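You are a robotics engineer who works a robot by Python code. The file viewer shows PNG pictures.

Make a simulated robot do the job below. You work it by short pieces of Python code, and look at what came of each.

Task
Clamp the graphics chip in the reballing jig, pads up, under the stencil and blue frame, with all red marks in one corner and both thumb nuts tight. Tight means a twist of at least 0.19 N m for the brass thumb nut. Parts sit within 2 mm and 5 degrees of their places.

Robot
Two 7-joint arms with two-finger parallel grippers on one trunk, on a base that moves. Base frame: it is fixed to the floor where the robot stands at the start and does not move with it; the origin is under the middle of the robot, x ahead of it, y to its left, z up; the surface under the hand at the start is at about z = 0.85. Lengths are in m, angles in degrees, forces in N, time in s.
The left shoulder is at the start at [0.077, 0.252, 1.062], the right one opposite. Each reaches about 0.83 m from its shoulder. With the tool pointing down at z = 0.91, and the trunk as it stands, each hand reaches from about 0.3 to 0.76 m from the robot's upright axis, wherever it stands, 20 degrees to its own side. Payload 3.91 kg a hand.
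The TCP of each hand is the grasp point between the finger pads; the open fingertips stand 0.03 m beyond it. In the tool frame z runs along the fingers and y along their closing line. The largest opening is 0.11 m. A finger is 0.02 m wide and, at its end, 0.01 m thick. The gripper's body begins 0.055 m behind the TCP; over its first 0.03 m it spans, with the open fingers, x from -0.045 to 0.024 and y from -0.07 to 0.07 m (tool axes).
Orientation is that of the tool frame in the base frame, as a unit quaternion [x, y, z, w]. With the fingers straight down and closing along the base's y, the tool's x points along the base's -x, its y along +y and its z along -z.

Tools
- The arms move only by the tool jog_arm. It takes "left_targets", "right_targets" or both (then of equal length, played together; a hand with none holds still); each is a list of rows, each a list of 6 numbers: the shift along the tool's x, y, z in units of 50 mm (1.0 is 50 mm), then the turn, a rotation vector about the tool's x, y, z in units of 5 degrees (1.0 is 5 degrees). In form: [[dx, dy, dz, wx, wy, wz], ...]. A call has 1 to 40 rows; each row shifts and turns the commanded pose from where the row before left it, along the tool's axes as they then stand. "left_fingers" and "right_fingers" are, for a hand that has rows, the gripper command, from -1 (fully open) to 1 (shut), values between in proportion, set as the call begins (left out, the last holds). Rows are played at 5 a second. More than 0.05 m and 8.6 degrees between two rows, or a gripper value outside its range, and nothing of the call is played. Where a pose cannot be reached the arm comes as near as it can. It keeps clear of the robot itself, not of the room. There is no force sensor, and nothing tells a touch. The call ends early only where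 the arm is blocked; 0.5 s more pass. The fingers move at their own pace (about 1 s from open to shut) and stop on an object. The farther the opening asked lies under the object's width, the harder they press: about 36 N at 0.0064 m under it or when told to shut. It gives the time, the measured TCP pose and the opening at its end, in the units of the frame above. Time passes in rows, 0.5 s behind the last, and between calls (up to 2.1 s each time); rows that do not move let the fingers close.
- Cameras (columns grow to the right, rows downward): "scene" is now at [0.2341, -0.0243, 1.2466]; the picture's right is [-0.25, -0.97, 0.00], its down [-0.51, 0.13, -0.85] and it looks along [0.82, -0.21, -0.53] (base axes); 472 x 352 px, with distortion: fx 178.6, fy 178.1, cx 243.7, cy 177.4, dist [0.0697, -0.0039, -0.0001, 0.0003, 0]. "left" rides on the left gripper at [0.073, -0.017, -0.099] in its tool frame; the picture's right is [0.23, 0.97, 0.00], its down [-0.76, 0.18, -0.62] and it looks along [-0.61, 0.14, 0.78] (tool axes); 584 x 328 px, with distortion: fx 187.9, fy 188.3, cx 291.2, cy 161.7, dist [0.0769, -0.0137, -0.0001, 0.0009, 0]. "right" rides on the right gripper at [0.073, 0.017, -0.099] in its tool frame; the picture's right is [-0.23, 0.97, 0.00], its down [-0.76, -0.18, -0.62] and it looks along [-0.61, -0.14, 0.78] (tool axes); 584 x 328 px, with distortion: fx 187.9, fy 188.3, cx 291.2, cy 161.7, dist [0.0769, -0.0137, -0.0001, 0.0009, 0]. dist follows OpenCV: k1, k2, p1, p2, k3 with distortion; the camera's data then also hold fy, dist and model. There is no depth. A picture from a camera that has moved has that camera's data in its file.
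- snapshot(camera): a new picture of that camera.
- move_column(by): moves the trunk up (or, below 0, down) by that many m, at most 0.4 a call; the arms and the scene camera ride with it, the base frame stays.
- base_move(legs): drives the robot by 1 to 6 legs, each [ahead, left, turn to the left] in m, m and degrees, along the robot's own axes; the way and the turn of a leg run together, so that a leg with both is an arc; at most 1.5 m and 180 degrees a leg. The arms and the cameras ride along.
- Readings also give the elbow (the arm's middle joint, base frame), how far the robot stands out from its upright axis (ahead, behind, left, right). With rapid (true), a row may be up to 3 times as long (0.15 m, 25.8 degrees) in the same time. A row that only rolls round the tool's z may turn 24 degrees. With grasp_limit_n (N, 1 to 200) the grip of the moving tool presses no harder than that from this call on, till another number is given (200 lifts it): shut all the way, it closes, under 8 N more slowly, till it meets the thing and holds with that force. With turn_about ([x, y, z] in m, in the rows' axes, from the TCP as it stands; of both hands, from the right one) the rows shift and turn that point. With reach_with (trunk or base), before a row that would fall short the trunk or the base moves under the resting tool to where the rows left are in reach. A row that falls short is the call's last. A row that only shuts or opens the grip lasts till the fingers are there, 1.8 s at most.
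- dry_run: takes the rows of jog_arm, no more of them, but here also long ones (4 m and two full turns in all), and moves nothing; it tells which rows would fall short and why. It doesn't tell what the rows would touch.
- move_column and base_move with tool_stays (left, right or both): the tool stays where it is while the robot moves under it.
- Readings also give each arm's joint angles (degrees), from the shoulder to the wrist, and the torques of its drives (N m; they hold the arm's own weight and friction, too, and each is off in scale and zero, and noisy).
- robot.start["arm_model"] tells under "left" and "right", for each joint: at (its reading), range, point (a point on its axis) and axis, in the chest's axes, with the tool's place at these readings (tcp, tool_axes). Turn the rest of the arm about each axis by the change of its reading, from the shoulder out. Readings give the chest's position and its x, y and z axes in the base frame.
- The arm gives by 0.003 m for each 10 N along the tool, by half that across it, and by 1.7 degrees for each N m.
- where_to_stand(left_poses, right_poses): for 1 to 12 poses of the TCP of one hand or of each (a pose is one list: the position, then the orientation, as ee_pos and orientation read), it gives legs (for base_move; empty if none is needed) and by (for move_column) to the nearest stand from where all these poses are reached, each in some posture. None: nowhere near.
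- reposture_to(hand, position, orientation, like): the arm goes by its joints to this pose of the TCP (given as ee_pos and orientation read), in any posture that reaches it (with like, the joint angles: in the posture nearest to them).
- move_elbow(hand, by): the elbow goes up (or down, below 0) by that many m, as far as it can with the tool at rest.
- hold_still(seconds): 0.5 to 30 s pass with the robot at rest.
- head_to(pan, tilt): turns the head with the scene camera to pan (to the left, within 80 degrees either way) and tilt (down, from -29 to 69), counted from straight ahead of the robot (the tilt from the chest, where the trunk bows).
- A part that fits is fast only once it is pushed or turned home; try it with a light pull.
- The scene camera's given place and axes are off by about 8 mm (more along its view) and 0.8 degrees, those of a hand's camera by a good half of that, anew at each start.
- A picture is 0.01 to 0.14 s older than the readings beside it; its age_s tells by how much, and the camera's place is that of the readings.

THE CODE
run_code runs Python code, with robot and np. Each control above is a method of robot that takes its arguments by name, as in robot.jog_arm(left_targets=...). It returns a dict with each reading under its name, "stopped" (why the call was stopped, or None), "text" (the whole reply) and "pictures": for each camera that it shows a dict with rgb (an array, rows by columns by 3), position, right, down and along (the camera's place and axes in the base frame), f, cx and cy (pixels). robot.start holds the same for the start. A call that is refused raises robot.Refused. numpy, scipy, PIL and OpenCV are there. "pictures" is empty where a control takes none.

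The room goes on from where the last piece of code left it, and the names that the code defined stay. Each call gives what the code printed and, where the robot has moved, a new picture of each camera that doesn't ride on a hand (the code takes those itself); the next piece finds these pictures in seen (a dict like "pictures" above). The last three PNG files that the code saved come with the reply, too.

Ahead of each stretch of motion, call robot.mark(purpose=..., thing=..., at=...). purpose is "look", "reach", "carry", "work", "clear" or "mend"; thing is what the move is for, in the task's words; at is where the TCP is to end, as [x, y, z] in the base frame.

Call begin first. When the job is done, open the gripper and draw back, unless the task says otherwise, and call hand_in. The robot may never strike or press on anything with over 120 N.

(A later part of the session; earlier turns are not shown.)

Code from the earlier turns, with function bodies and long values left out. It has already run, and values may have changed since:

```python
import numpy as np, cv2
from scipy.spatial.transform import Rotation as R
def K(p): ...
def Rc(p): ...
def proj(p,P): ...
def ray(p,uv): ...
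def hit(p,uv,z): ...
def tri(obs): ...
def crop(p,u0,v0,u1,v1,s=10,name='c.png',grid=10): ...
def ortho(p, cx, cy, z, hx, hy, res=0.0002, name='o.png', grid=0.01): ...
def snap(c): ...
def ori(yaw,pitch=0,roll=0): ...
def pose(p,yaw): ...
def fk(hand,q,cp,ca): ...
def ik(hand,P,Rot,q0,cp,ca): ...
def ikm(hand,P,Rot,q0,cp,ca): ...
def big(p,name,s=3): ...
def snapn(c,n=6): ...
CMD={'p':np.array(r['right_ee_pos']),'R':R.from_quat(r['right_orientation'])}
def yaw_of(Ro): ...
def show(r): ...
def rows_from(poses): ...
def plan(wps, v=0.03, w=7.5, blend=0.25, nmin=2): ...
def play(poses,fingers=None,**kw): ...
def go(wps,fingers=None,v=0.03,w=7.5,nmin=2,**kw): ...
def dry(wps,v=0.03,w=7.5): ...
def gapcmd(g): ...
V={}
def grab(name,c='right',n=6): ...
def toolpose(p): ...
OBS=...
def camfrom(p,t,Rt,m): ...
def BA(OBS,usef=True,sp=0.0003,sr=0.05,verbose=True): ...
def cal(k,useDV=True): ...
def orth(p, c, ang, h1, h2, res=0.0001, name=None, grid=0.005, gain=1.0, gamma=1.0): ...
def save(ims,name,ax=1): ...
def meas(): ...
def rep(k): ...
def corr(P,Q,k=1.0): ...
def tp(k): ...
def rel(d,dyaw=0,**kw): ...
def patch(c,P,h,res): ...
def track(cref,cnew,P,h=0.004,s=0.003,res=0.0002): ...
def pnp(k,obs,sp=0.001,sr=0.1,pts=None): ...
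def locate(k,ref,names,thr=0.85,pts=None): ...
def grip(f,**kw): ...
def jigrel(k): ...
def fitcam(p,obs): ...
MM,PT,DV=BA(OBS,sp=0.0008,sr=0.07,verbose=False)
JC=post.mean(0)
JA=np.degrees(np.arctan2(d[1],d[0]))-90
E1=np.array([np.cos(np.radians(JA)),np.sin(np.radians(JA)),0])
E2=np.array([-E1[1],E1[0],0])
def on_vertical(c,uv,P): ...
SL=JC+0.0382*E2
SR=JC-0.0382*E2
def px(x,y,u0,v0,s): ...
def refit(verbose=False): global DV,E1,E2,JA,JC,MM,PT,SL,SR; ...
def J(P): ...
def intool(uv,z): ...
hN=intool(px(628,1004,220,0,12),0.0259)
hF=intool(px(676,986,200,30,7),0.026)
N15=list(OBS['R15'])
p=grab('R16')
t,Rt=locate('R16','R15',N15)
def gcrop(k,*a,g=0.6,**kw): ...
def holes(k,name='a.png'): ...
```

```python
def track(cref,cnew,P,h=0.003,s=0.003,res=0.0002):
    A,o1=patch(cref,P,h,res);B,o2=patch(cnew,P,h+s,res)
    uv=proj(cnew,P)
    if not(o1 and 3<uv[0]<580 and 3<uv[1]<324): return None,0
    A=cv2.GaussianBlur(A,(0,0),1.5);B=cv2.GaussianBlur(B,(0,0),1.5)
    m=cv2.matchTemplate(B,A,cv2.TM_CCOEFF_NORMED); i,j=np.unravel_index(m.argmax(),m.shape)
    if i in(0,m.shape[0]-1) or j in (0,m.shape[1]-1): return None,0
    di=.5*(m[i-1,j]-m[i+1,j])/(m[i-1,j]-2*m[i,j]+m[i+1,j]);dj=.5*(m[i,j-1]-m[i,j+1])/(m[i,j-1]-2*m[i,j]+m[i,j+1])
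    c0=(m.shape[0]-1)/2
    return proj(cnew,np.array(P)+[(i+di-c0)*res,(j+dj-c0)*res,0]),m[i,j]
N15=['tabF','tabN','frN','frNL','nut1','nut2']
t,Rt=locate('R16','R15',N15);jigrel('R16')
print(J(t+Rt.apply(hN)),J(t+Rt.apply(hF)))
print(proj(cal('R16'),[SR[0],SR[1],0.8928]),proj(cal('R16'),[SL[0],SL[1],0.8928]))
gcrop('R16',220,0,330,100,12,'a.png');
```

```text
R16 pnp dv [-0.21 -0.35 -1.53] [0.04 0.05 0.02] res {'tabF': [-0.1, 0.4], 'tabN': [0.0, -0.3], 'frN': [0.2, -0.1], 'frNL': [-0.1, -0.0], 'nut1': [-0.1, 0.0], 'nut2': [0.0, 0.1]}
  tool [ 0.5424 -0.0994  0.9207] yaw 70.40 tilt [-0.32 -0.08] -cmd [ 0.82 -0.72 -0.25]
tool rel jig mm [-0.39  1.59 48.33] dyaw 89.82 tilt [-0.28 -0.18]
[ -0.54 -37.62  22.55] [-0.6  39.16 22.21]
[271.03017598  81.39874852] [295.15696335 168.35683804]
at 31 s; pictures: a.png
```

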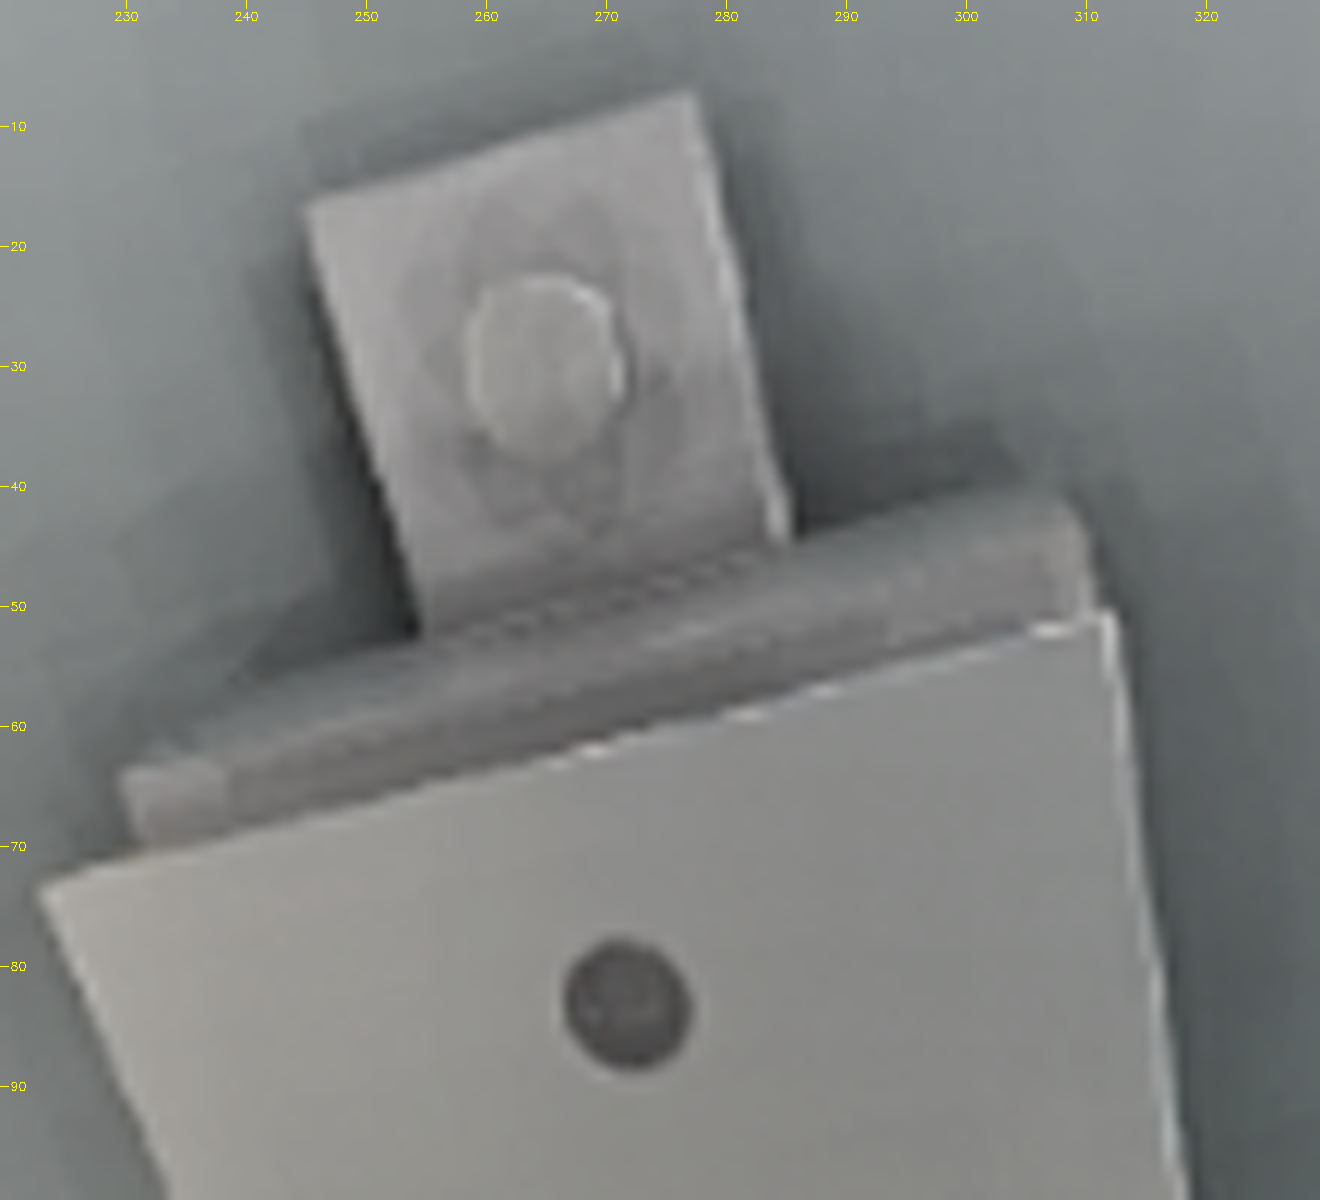

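```python
rel(0.0004*E1-0.0006*E2+[0,0,-0.0055],0,nmin=3)
p=grab('R17');t,Rt=locate('R17','R16',N15);jigrel('R17')
print(J(t+Rt.apply(hN)),J(t+Rt.apply(hF)))
holes('R17');gcrop('R17',200,30,370,200,7,'b.png');
```

```text
t 31.9 stop None pos [0.5423, -0.1005, 0.9175] yaw 70.21 tilt [-0.25 -0.04] gap 0.0554 | meas-cmd mm [ 0.5 -1.1  2. ] deg [-0.04  0.25 -0.47]
   q [-25.8, 119.2, 63.9, 133.1, 102.7, -81.6, -2.8] tau [9.94, 2.73, 5.16, -0.52, 0.13, -0.04, -0.02] chest [0.2204, 0.1592, 1.0698]
R17 pnp dv [-0.03 -0.39 -1.34] [0.01 0.02 0.02] res {'tabF': [0.0, -0.0], 'frN': [0.0, 0.1], 'frNL': [0.1, 0.1], 'nut1': [-0.0, -0.1], 'nut2': [-0.1, -0.1]}
  tool [ 0.542  -0.1003  0.9152] yaw 70.43 tilt [-0.24  0.01] -cmd [ 0.2  -0.94 -0.29]
tool rel jig mm [-0.5   0.59 42.79] dyaw 89.85 tilt [-0.23 -0.07]
[ -0.61 -38.58  16.94] [-0.7  38.2  16.75]
at 32 s; pictures: scene, a.png, b.png
```

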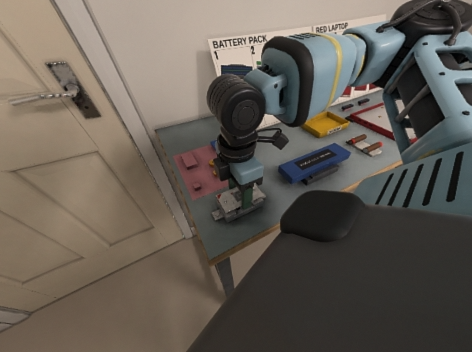

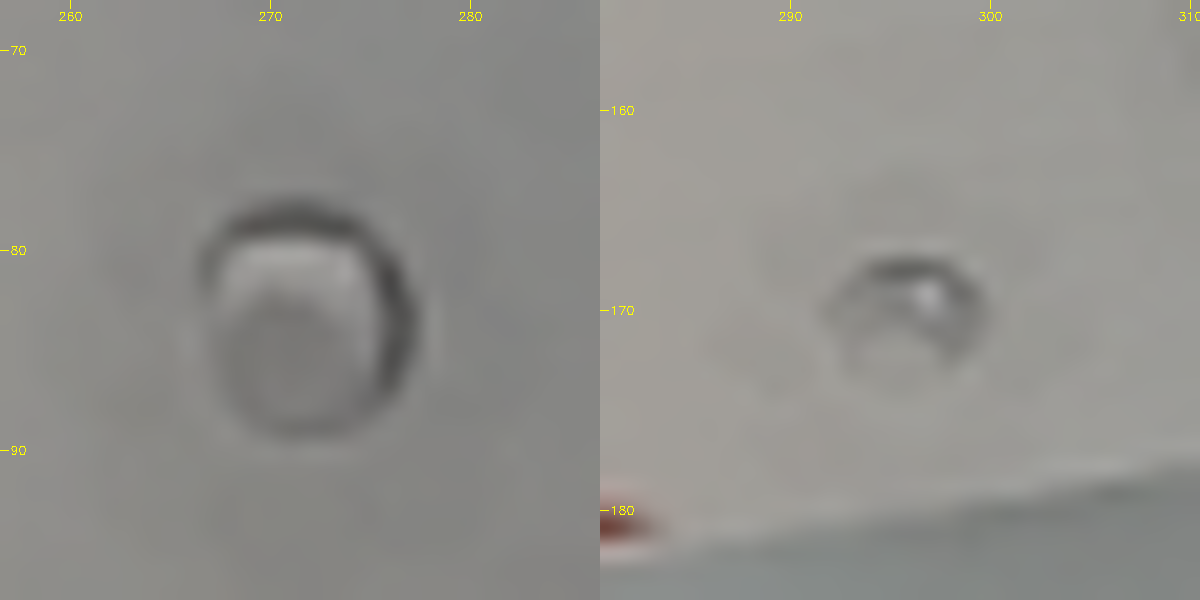

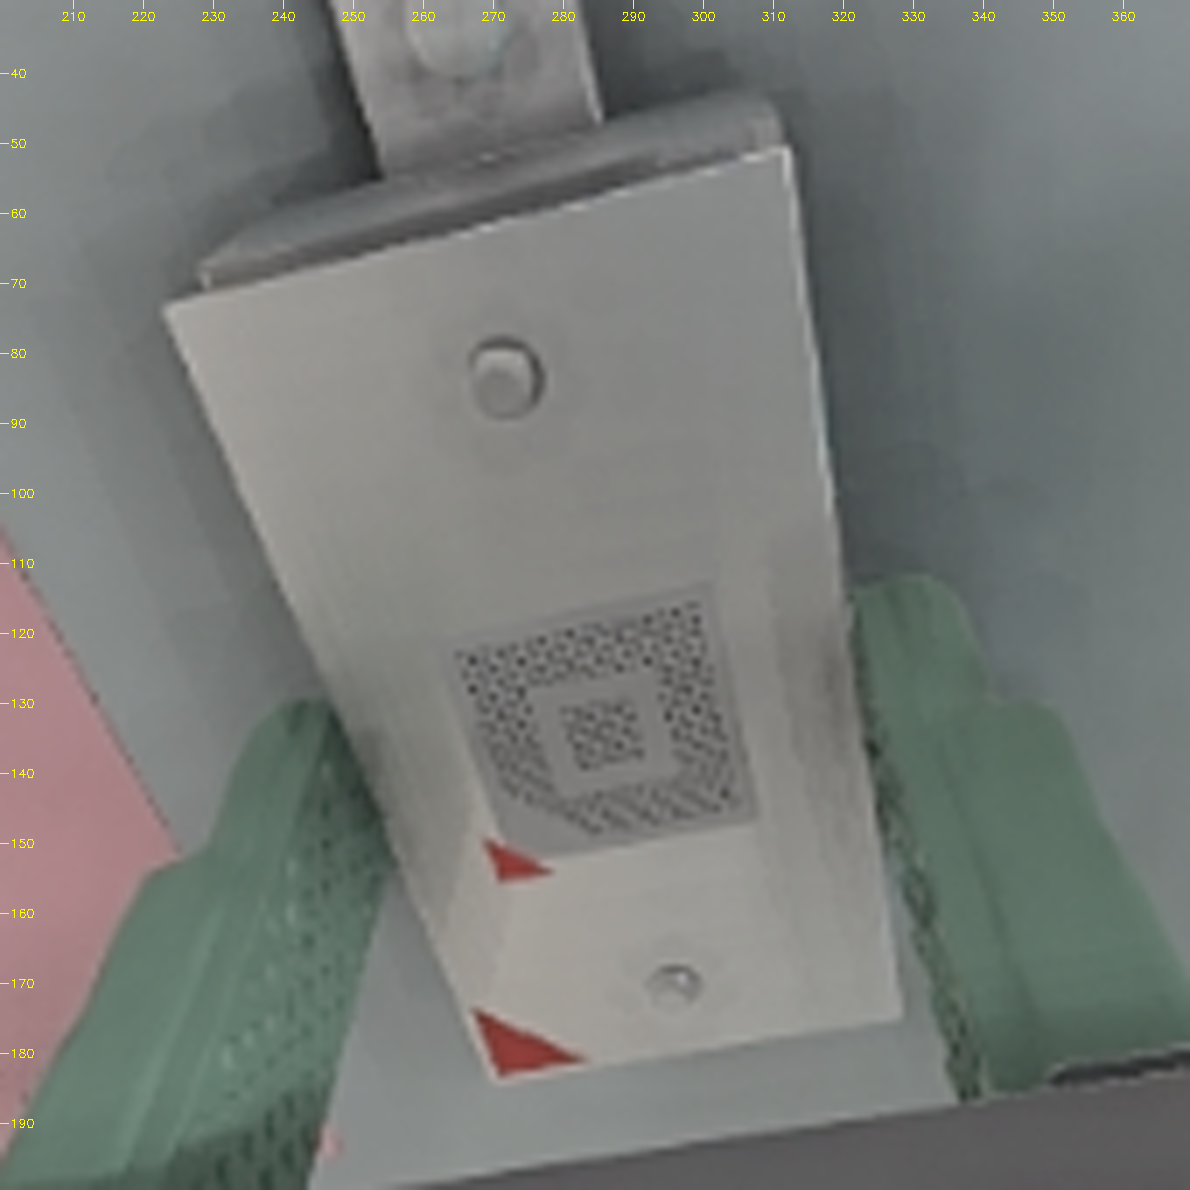

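```python
rel(0.0005*E1+0.0002*E2+[0,0,-0.0157],0,v=0.006)
p=grab('R18');t,Rt=locate('R18','R17',N15);jigrel('R18')
print(J(t+Rt.apply(hN)),J(t+Rt.apply(hF)))
gcrop('R18',200,30,370,200,7,'b.png');
```

```text
t 33.0 stop None pos [0.542, -0.1006, 0.901] yaw 70.21 tilt [-0.32  0.06] gap 0.0554 | meas-cmd mm [-0.3 -1.3  1.2] deg [ 0.05  0.32 -0.47]
   q [-27.4, 119.4, 62.3, 133.4, 100.2, -79.8, -2.3] tau [9.93, 2.91, 5.02, 0.04, -0.17, 0.02, 0.01] chest [0.2205, 0.1592, 1.0698]
R18 pnp dv [-0.9   1.29 -1.19] [0.03 0.03 0.03] res {'tabF': [0.0, -0.0], 'frNL': [0.0, -0.1], 'nut1': [-0.1, 0.0], 'nut2': [0.1, 0.2]}
  tool [ 0.5424 -0.1003  0.8997] yaw 70.43 tilt [-0.45 -0.07] -cmd [ 0.06 -0.98 -0.09]
tool rel jig mm [-0.12  0.71 27.29] dyaw 89.85 tilt [-0.4  -0.22]
[ -0.3  -38.53   1.54] [-0.4  38.25  1.15]
at 33 s; pictures: scene, b.png
```

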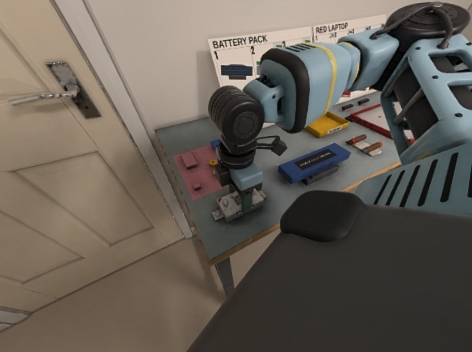

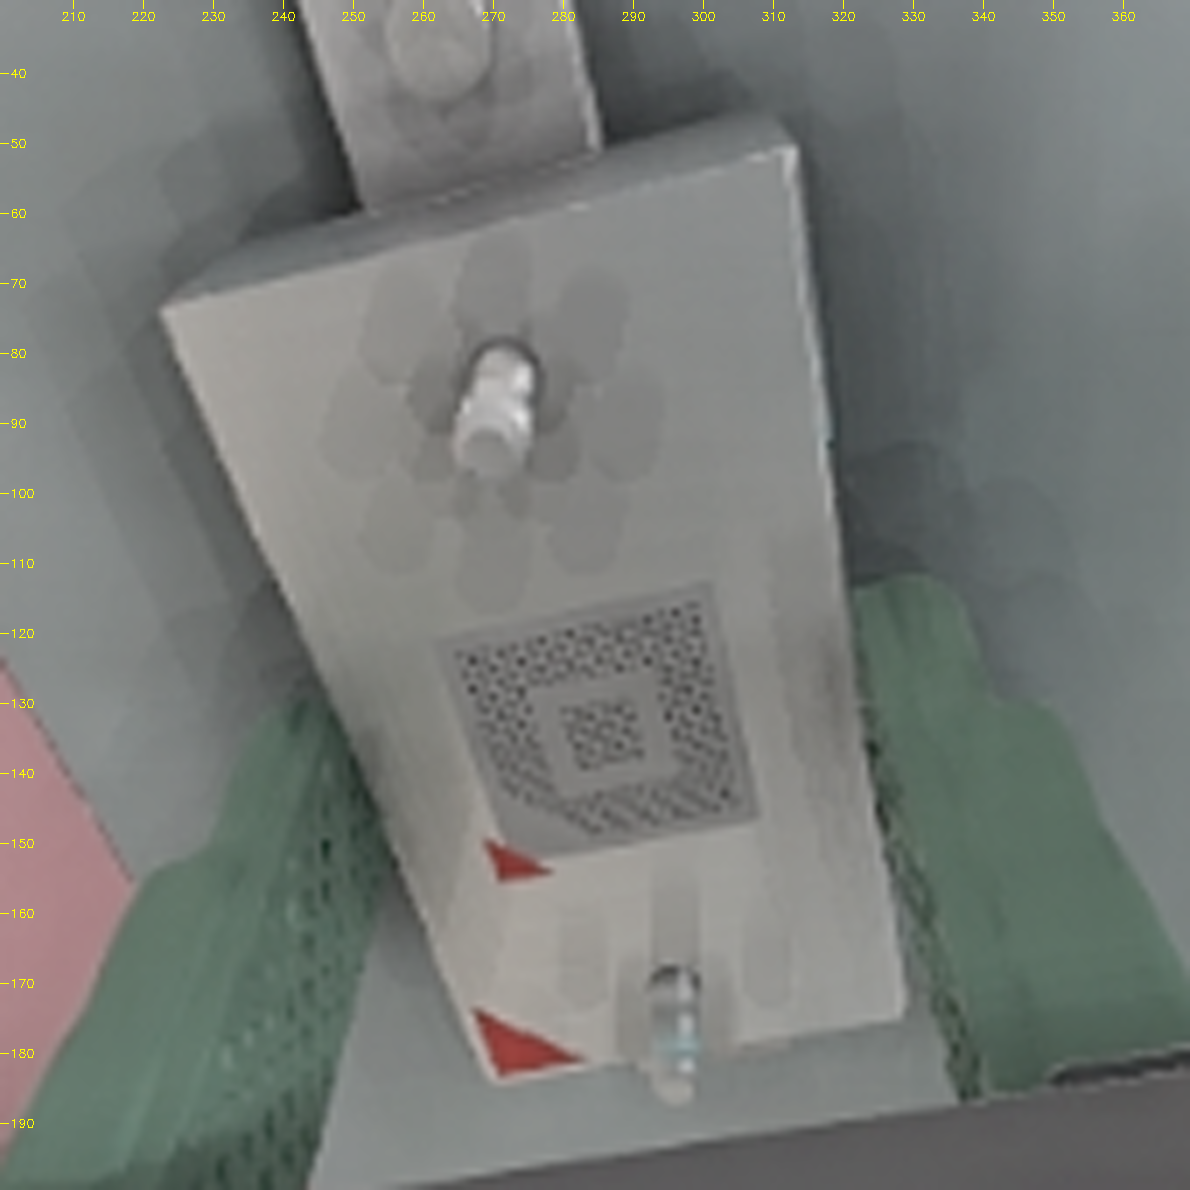

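```python
robot.mark(purpose='clear',thing='stencil',at=[0.5424,-0.1003,0.8997])
grip(gapcmd(0.070))
p=grab('R19');t,Rt=locate('R19','R18',N15+['rpFO','rpNO']);jigrel('R19')
gcrop('R19',200,30,370,200,7,'b.png');orth(cal('R19'),JC+[0,0,0.0008],JA,0.036,0.058,0.0001,'a.png',gamma=0.6);
print(on_vertical(cal('R18'),px(487,452,200,30,7),SR),on_vertical(cal('R18'),px(673,1086,200,30,7),SL))
```

```text
t 33.6 stop None pos [0.5419, -0.1006, 0.9009] yaw 70.78 tilt [-0.25 -0.04] gap 0.0693 | meas-cmd mm [-0.4 -1.3  1.1] deg [-0.04  0.25  0.1 ]
   q [-27.4, 119.4, 62.3, 133.5, 100.2, -79.8, -2.8] tau [10.55, 3.06, 5.35, -0.45, -0.05, -0.12, -0.04] chest [0.2204, 0.1592, 1.0698]
R19 pnp dv [-0.65  0.92 -1.26] [0.01 0.04 0.07] res {'tabF': [-0.0, 0.0], 'frNL': [0.1, 0.1], 'nut1': [0.0, -0.0], 'nut2': [-0.1, -0.1], 'rpFO': [-0.1, -0.0], 'rpNO': [0.1, -0.0]}
  tool [ 0.5422 -0.1003  0.8992] yaw 70.93 tilt [-0.33 -0.04] -cmd [-0.09 -0.94 -0.62]
tool rel jig mm [-0.28  0.69 26.76] dyaw 90.35 tilt [-0.3  -0.15]
(np.float64(0.8927418688481724), array([0.1, 0. ])) (np.float64(0.8913827328229161), array([ 0.5, -0. ]))
at 34 s; pictures: scene, b.png, a.png
```

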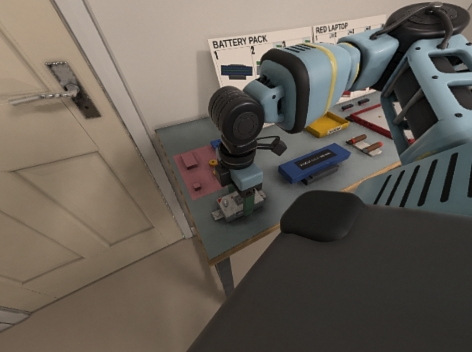

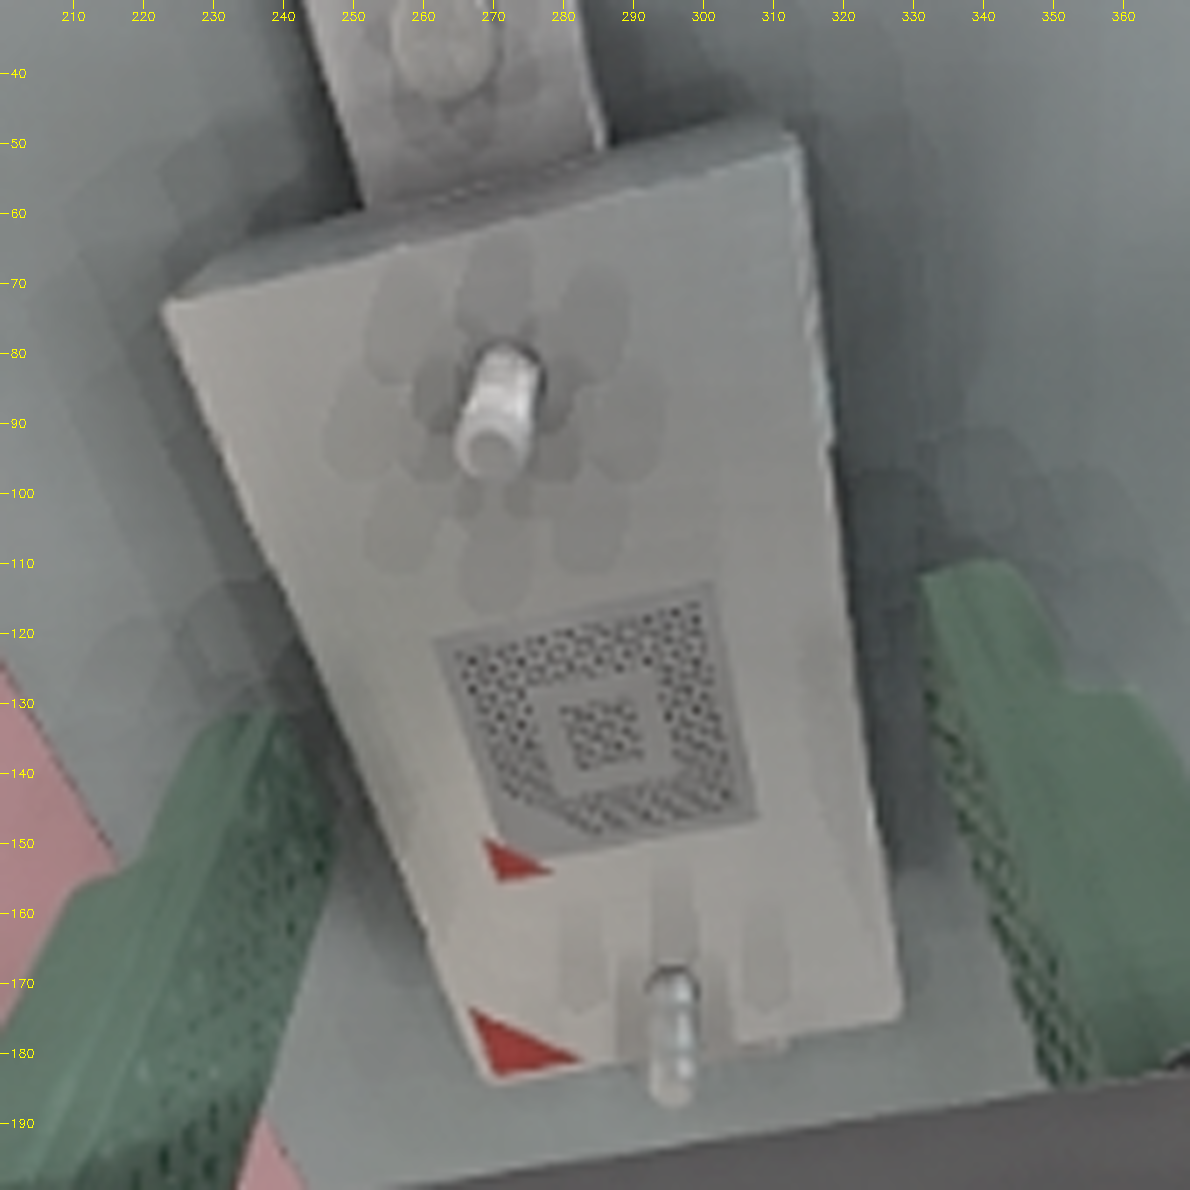

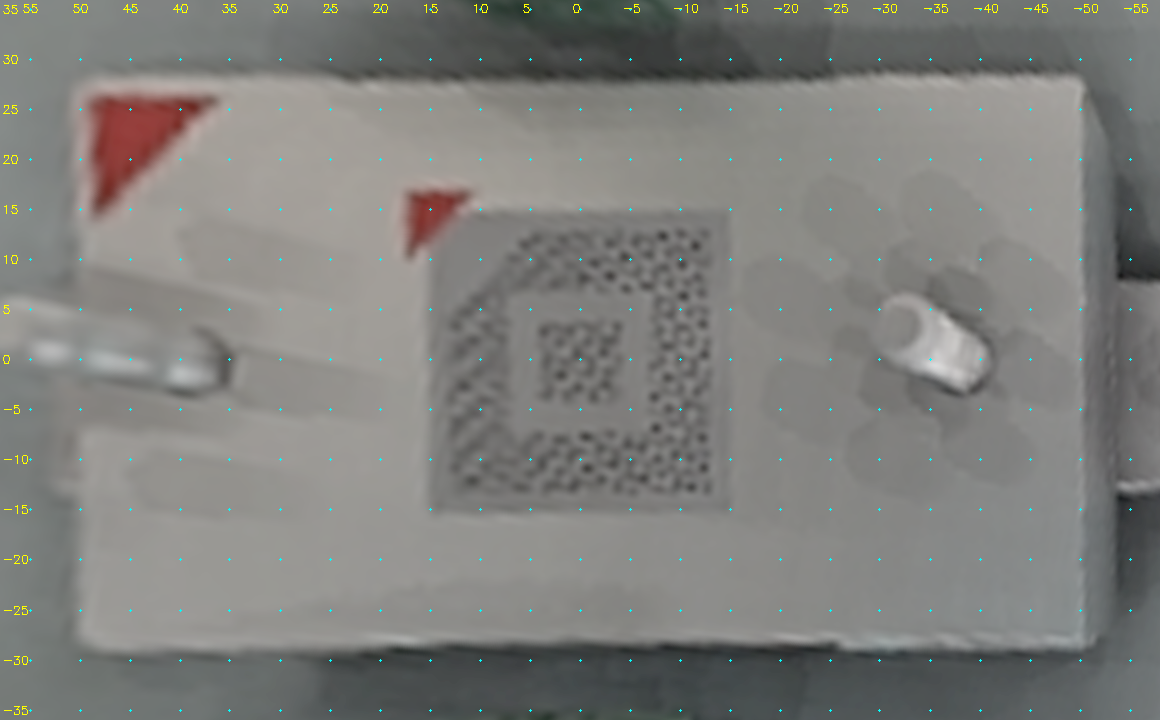

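```python
print('frame bottom',on_vertical(cal('R12'),px(597,331,65,30,7),PT['frNL']),on_vertical(cal('R15'),px(634,542,0,40,7),PT['frNL']),PT['frNL'])
FC=(PT['frN']+PT['frF'])/2; d=PT['frF']-PT['frN'];FA=np.degrees(np.arctan2(d[1],d[0]));print(FC,FA,np.linalg.norm(d),np.linalg.norm(PT['frNL']-PT['frNR']))
robot.mark(purpose='reach',thing='blue frame',at=[float(FC[0]),float(FC[1]),0.889])
p0=CMD['p']
go([(p0+[0,0,0.04],CMD['R']),([0.575,-0.123,0.952],ori(58)),([FC[0]-0.012,FC[1]+0.008,0.935],ori(FA+3)),([FC[0],FC[1],0.918],ori(FA)),([FC[0],FC[1],0.904],ori(FA))],fingers=gapcmd(0.072),v=0.025)
p=grab('R20');rep('R20');big(p,'b.png');crop(p,215,40,345,190,8,'a.png');
```

```text
frame bottom (np.float64(0.8547866569778417), array([-0.2, -0.5])) (np.float64(0.8548163143780292), array([0.2, 0.4])) [ 0.7017925  -0.19135925  0.86420373]
[ 0.73943317 -0.23425611  0.86466085] -19.52175296731044 0.07606751644240733 0.05558735723808204
t 37.4 stop None pos [0.7389, -0.2366, 0.9027] yaw -19.58 tilt [ 0.07 -0.25] gap 0.0725 | meas-cmd mm [-0.5 -2.3 -1.3] deg [-0.25 -0.07 -0.06]
   q [-33.4, 129.4, 56.8, 81.5, 107.2, -79.0, 44.2] tau [15.69, 2.61, 5.82, -0.74, -0.18, 0.0, -0.01] chest [0.2203, 0.1577, 1.0751]
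R20 tool [ 0.739  -0.2353  0.9011] yaw -19.63 tilt [-0.01 -0.22] | -cmd [-0.4  -1.06 -2.85] [-0.22  0.01 -0.11]
at 37 s; pictures: scene, b.png, a.png
```

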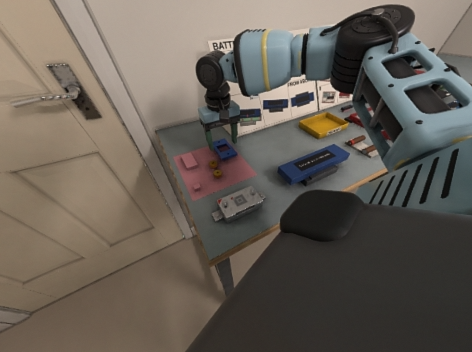

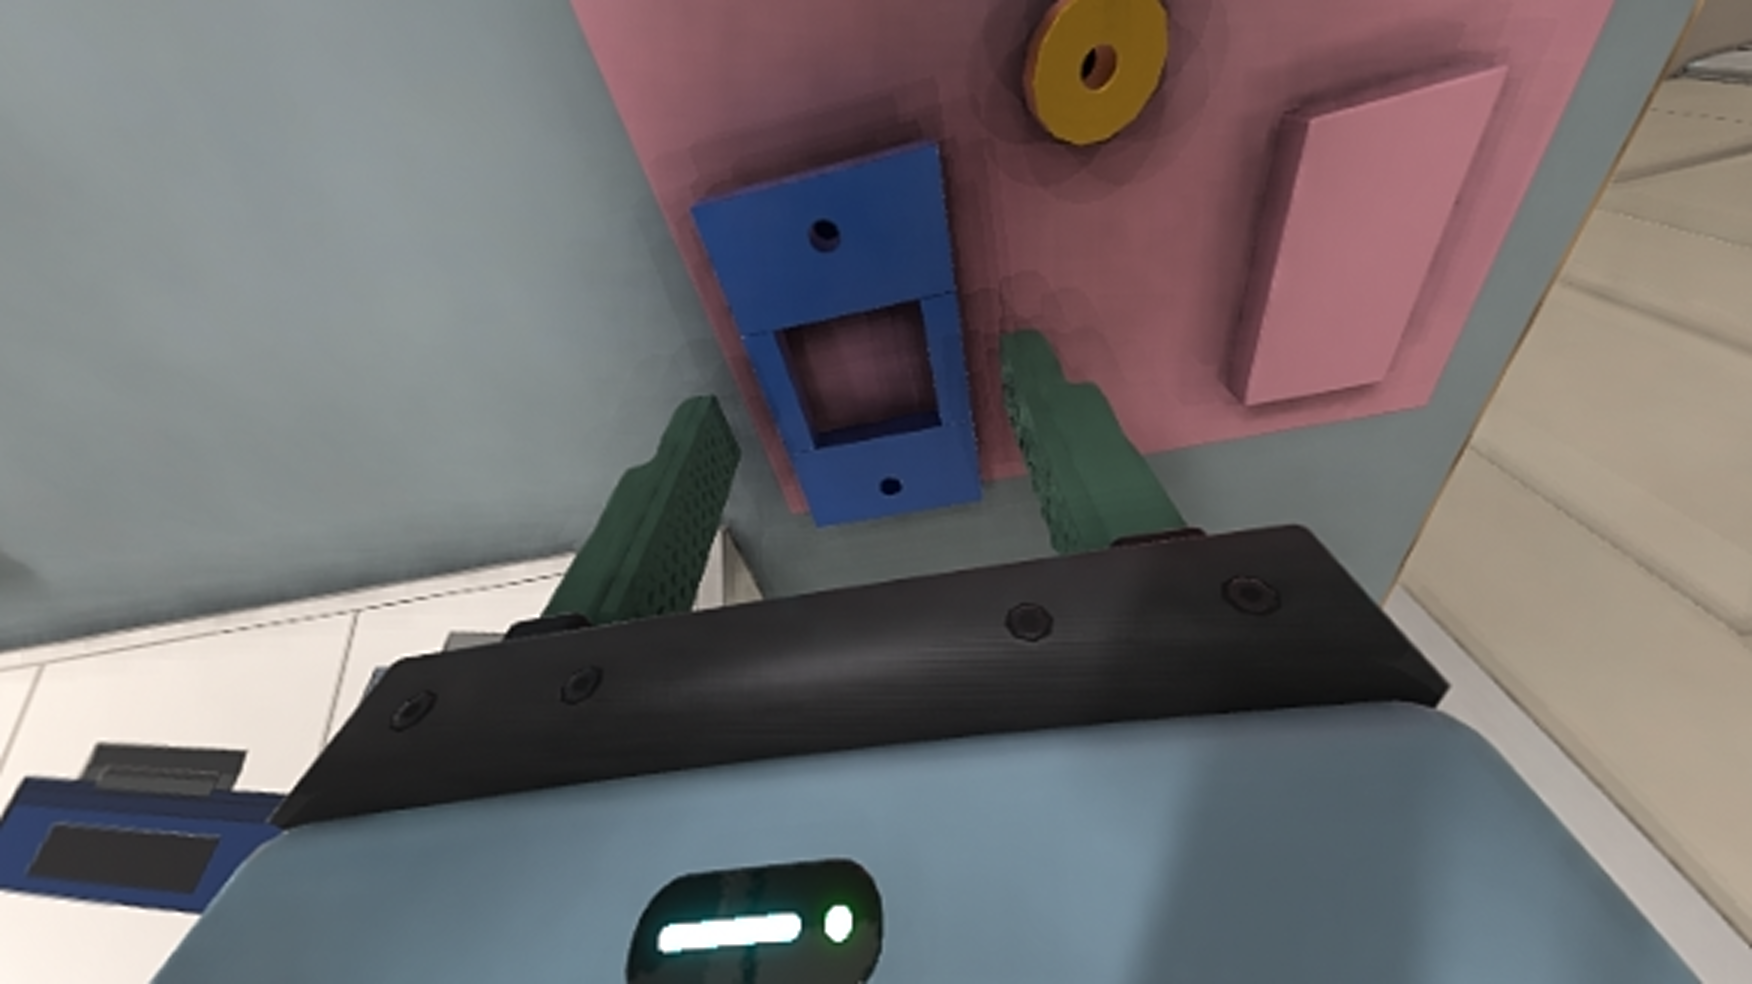

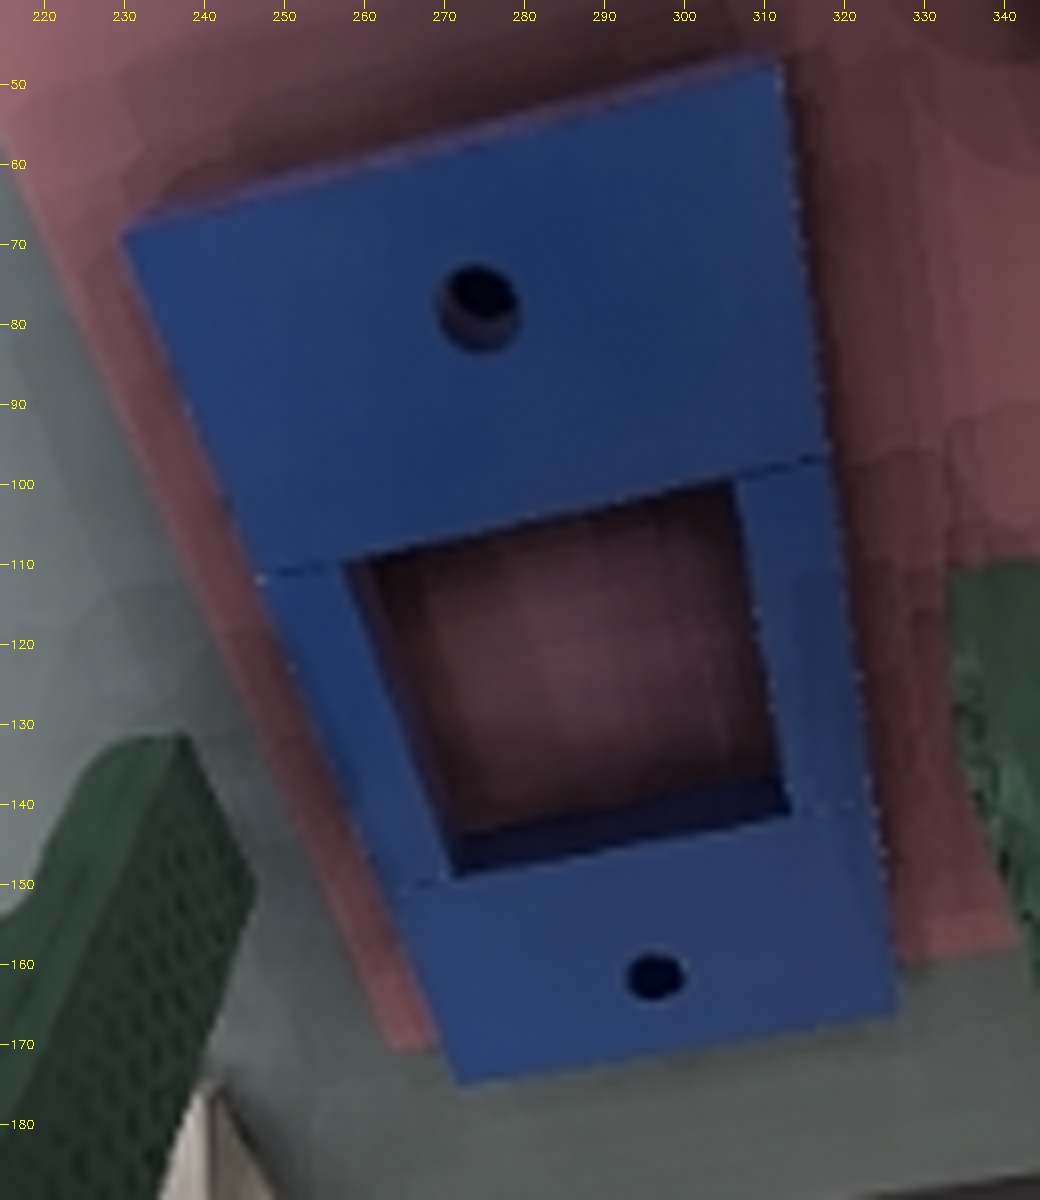

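```python
OBS['R20']={'frN':px(479,309,215,40,8),'frF':px(655,977,215,40,8),'frNR':px(119,236,215,40,8),'frNL':px(781,64,215,40,8),'frFL':px(900,1012,215,40,8),'frFR':px(459,1086,215,40,8),'nut2':px(1098,68,0,0,3),'matFR':px(390,1050,215,40,8)}
OBS['R20'].pop('matFR')
refit()
t,Rt=pnp('R20',OBS['R20'])
a=Rt.inv().apply(PT['frN']-t);b=Rt.inv().apply(PT['frF']-t);print(a,b)
c=(a+b)/2; dy=np.degrees(np.arctan2((a-b)[1],(a-b)[0]));print(c,dy)
rel(Rt.apply([c[0],c[1],0])+[0,0,-(c[2]-0.0238)],-dy,v=0.01)
p=grab('R21');t,Rt=locate('R21','R20',list(OBS['R20']))
print(Rt.inv().apply(PT['frN']-t),Rt.inv().apply(PT['frF']-t))
big(p,'b.png')
```

```text
cost 54.7 m mm [ 0.18  3.06 -2.16] deg [-0.27  0.5  -0.49] sd [0.4  0.29 1.12] [0.1  0.09 0.1 ] fg [-0.88  0.82  0.1 ]
[ 0.5422333  -0.10098027  0.87237483] -19.44990597148282
R20 pnp dv [0.69 0.27 1.09] [ 0.   -0.05  0.01] res {'frN': [-0.1, -0.1], 'frF': [-0.1, 0.1], 'frNR': [0.3, 0.0], 'frNL': [-0.2, -0.1], 'frFL': [-0.0, 0.3], 'frFR': [0.1, 0.0], 'nut2': [0.0, -0.0]}
  tool [ 0.7397 -0.235   0.9022] yaw -19.63 tilt [ 0.04 -0.22] -cmd [ 0.29 -0.79 -1.76]
[0.03875537 0.00064696 0.03783465] [-0.0372364   0.00075543  0.03779761]
[0.00075948 0.0007012  0.03781613] -0.08178475763377717
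t 38.5 stop None pos [0.7382, -0.2348, 0.89] yaw -19.56 tilt [ 0.07 -0.25] gap 0.0725 | meas-cmd mm [-0.8 -1.5  0. ] deg [-0.25 -0.07 -0.12]
   q [-34.6, 129.5, 56.3, 81.9, 106.7, -77.4, 44.6] tau [15.54, 2.86, 5.83, -1.25, -0.05, -0.02, -0.01] chest [0.2203, 0.1578, 1.0751]
R21 pnp dv [ 0.79  0.05 -0.07] [-0.02 -0.05 -0.  ] res {'frN': [0.0, 0.1], 'frF': [0.0, 0.0], 'frNR': [0.2, -0.1], 'frNL': [-0.1, -0.2], 'frFL': [-0.0, 0.1], 'frFR': [-0.0, 0.1], 'nut2': [-0.0, 0.0]}
  tool [ 0.7393 -0.2339  0.8887] yaw -19.62 tilt [ 0.03 -0.27] -cmd [ 0.36 -0.56 -1.29]
[ 0.03796204 -0.00031055  0.02428418] [-0.03802975 -0.00021856  0.02425462]
at 39 s; pictures: scene, b.png
```

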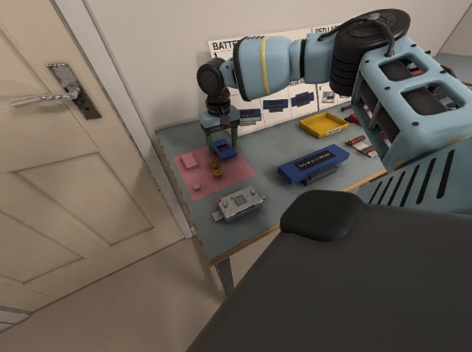

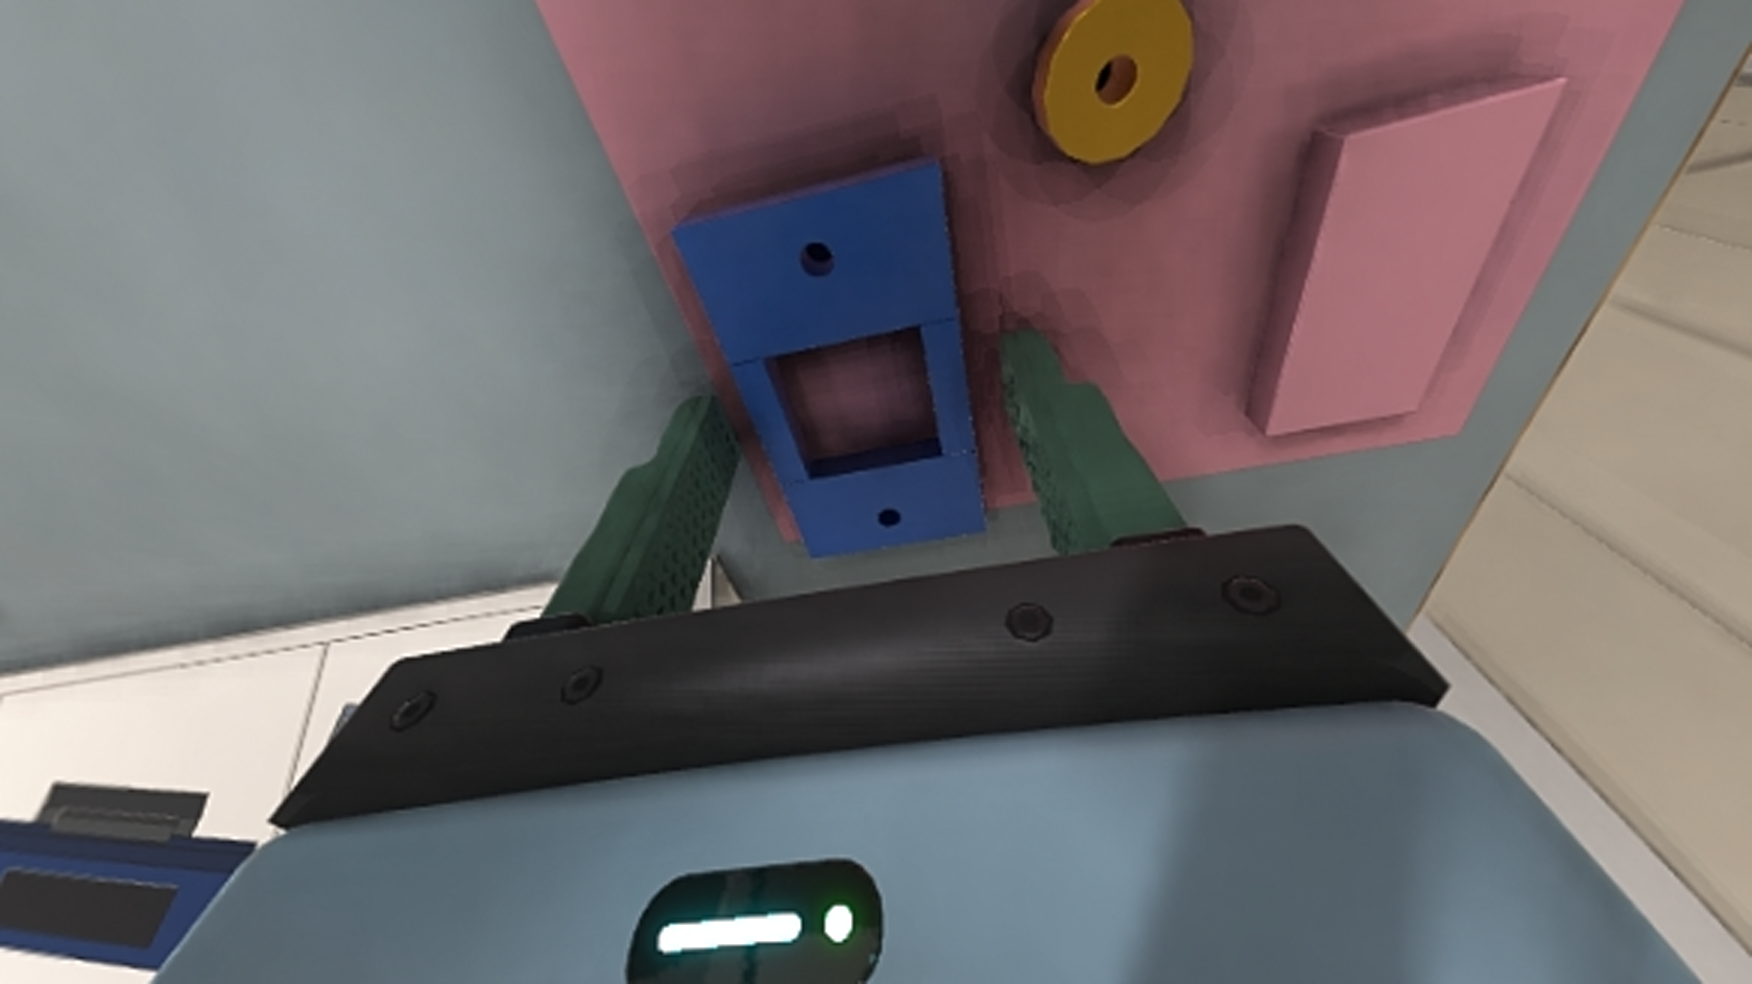

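```python
grip(1,grasp_limit_n=15)
p=grab('R22');t,Rt=locate('R22','R21',list(OBS['R20']))
fN=Rt.inv().apply(PT['frN']-t);fF=Rt.inv().apply(PT['frF']-t);print(fN,fF)
Q=ori(JA+90); T=JC-Q.apply([*(fN+fF)[:2]/2,0])-[0.0004,-0.001,0]; T[2]=0.931; print(T)
robot.mark(purpose='carry',thing='blue frame',at=[float(JC[0]),float(JC[1]),0.907])
p0=CMD['p']
go([(p0+[0,0,0.03],CMD['R']),([0.705,-0.212,0.948],ori(-12)),([0.555,-0.11,0.955],ori(JA+84)),(T+[0,0,0.014],Q),(T,Q)],v=0.025)
p=grab('R23');rep('R23');gcrop('R23',200,0,370,200,6,'a.png');big(p,'b.png');q=grab('S23','scene');crop(q,170,130,280,230,10,'c.png');
```

```text
t 39.9 stop None pos [0.7387, -0.2352, 0.8899] yaw -19.56 tilt [ 0.07 -0.25] gap 0.0557 | meas-cmd mm [-0.3 -1.9 -0.1] deg [-0.25 -0.07 -0.12]
   q [-34.5, 129.5, 56.3, 81.9, 106.8, -77.4, 44.5] tau [15.43, 2.56, 5.89, -1.04, 0.01, -0.13, -0.05] chest [0.2203, 0.1578, 1.0751]
R22 pnp dv [ 0.6   0.23 -1.07] [ 0.03  0.04 -0.01] res {'frN': [-0.2, -0.1], 'frF': [-0.0, -0.1], 'frNR': [-0.0, 0.1], 'frNL': [0.1, 0.1], 'frFL': [-0.2, -0.1], 'frFR': [0.3, -0.0], 'nut2': [0.1, -0.0]}
  tool [ 0.7393 -0.2342  0.8894] yaw -19.65 tilt [ 0.   -0.07] -cmd [ 0.36 -0.84 -0.53]
[ 0.03801767 -0.00014077  0.02510391] [-3.79739054e-02 -5.86498823e-06  2.49480515e-02]
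[ 0.54177146 -0.09993523  0.931     ]
t 43.7 stop None pos [0.5419, -0.1009, 0.9304] yaw 70.37 tilt [-0.13  0.19] gap 0.0557 | meas-cmd mm [ 0.1 -1.  -0.6] deg [ 0.19  0.13 -0.18]
   q [-24.1, 119.0, 64.4, 132.6, 104.7, -82.7, -3.7] tau [10.51, 2.69, 5.41, -1.11, 0.02, -0.09, -0.04] chest [0.2208, 0.1595, 1.0701]
R23 tool [ 0.5423 -0.1017  0.9299] yaw 70.49 tilt [-0.19  0.19] | -cmd [ 0.5  -1.8  -1.12] [ 0.19  0.19 -0.06]
at 44 s; pictures: scene, a.png, b.png, c.png
```

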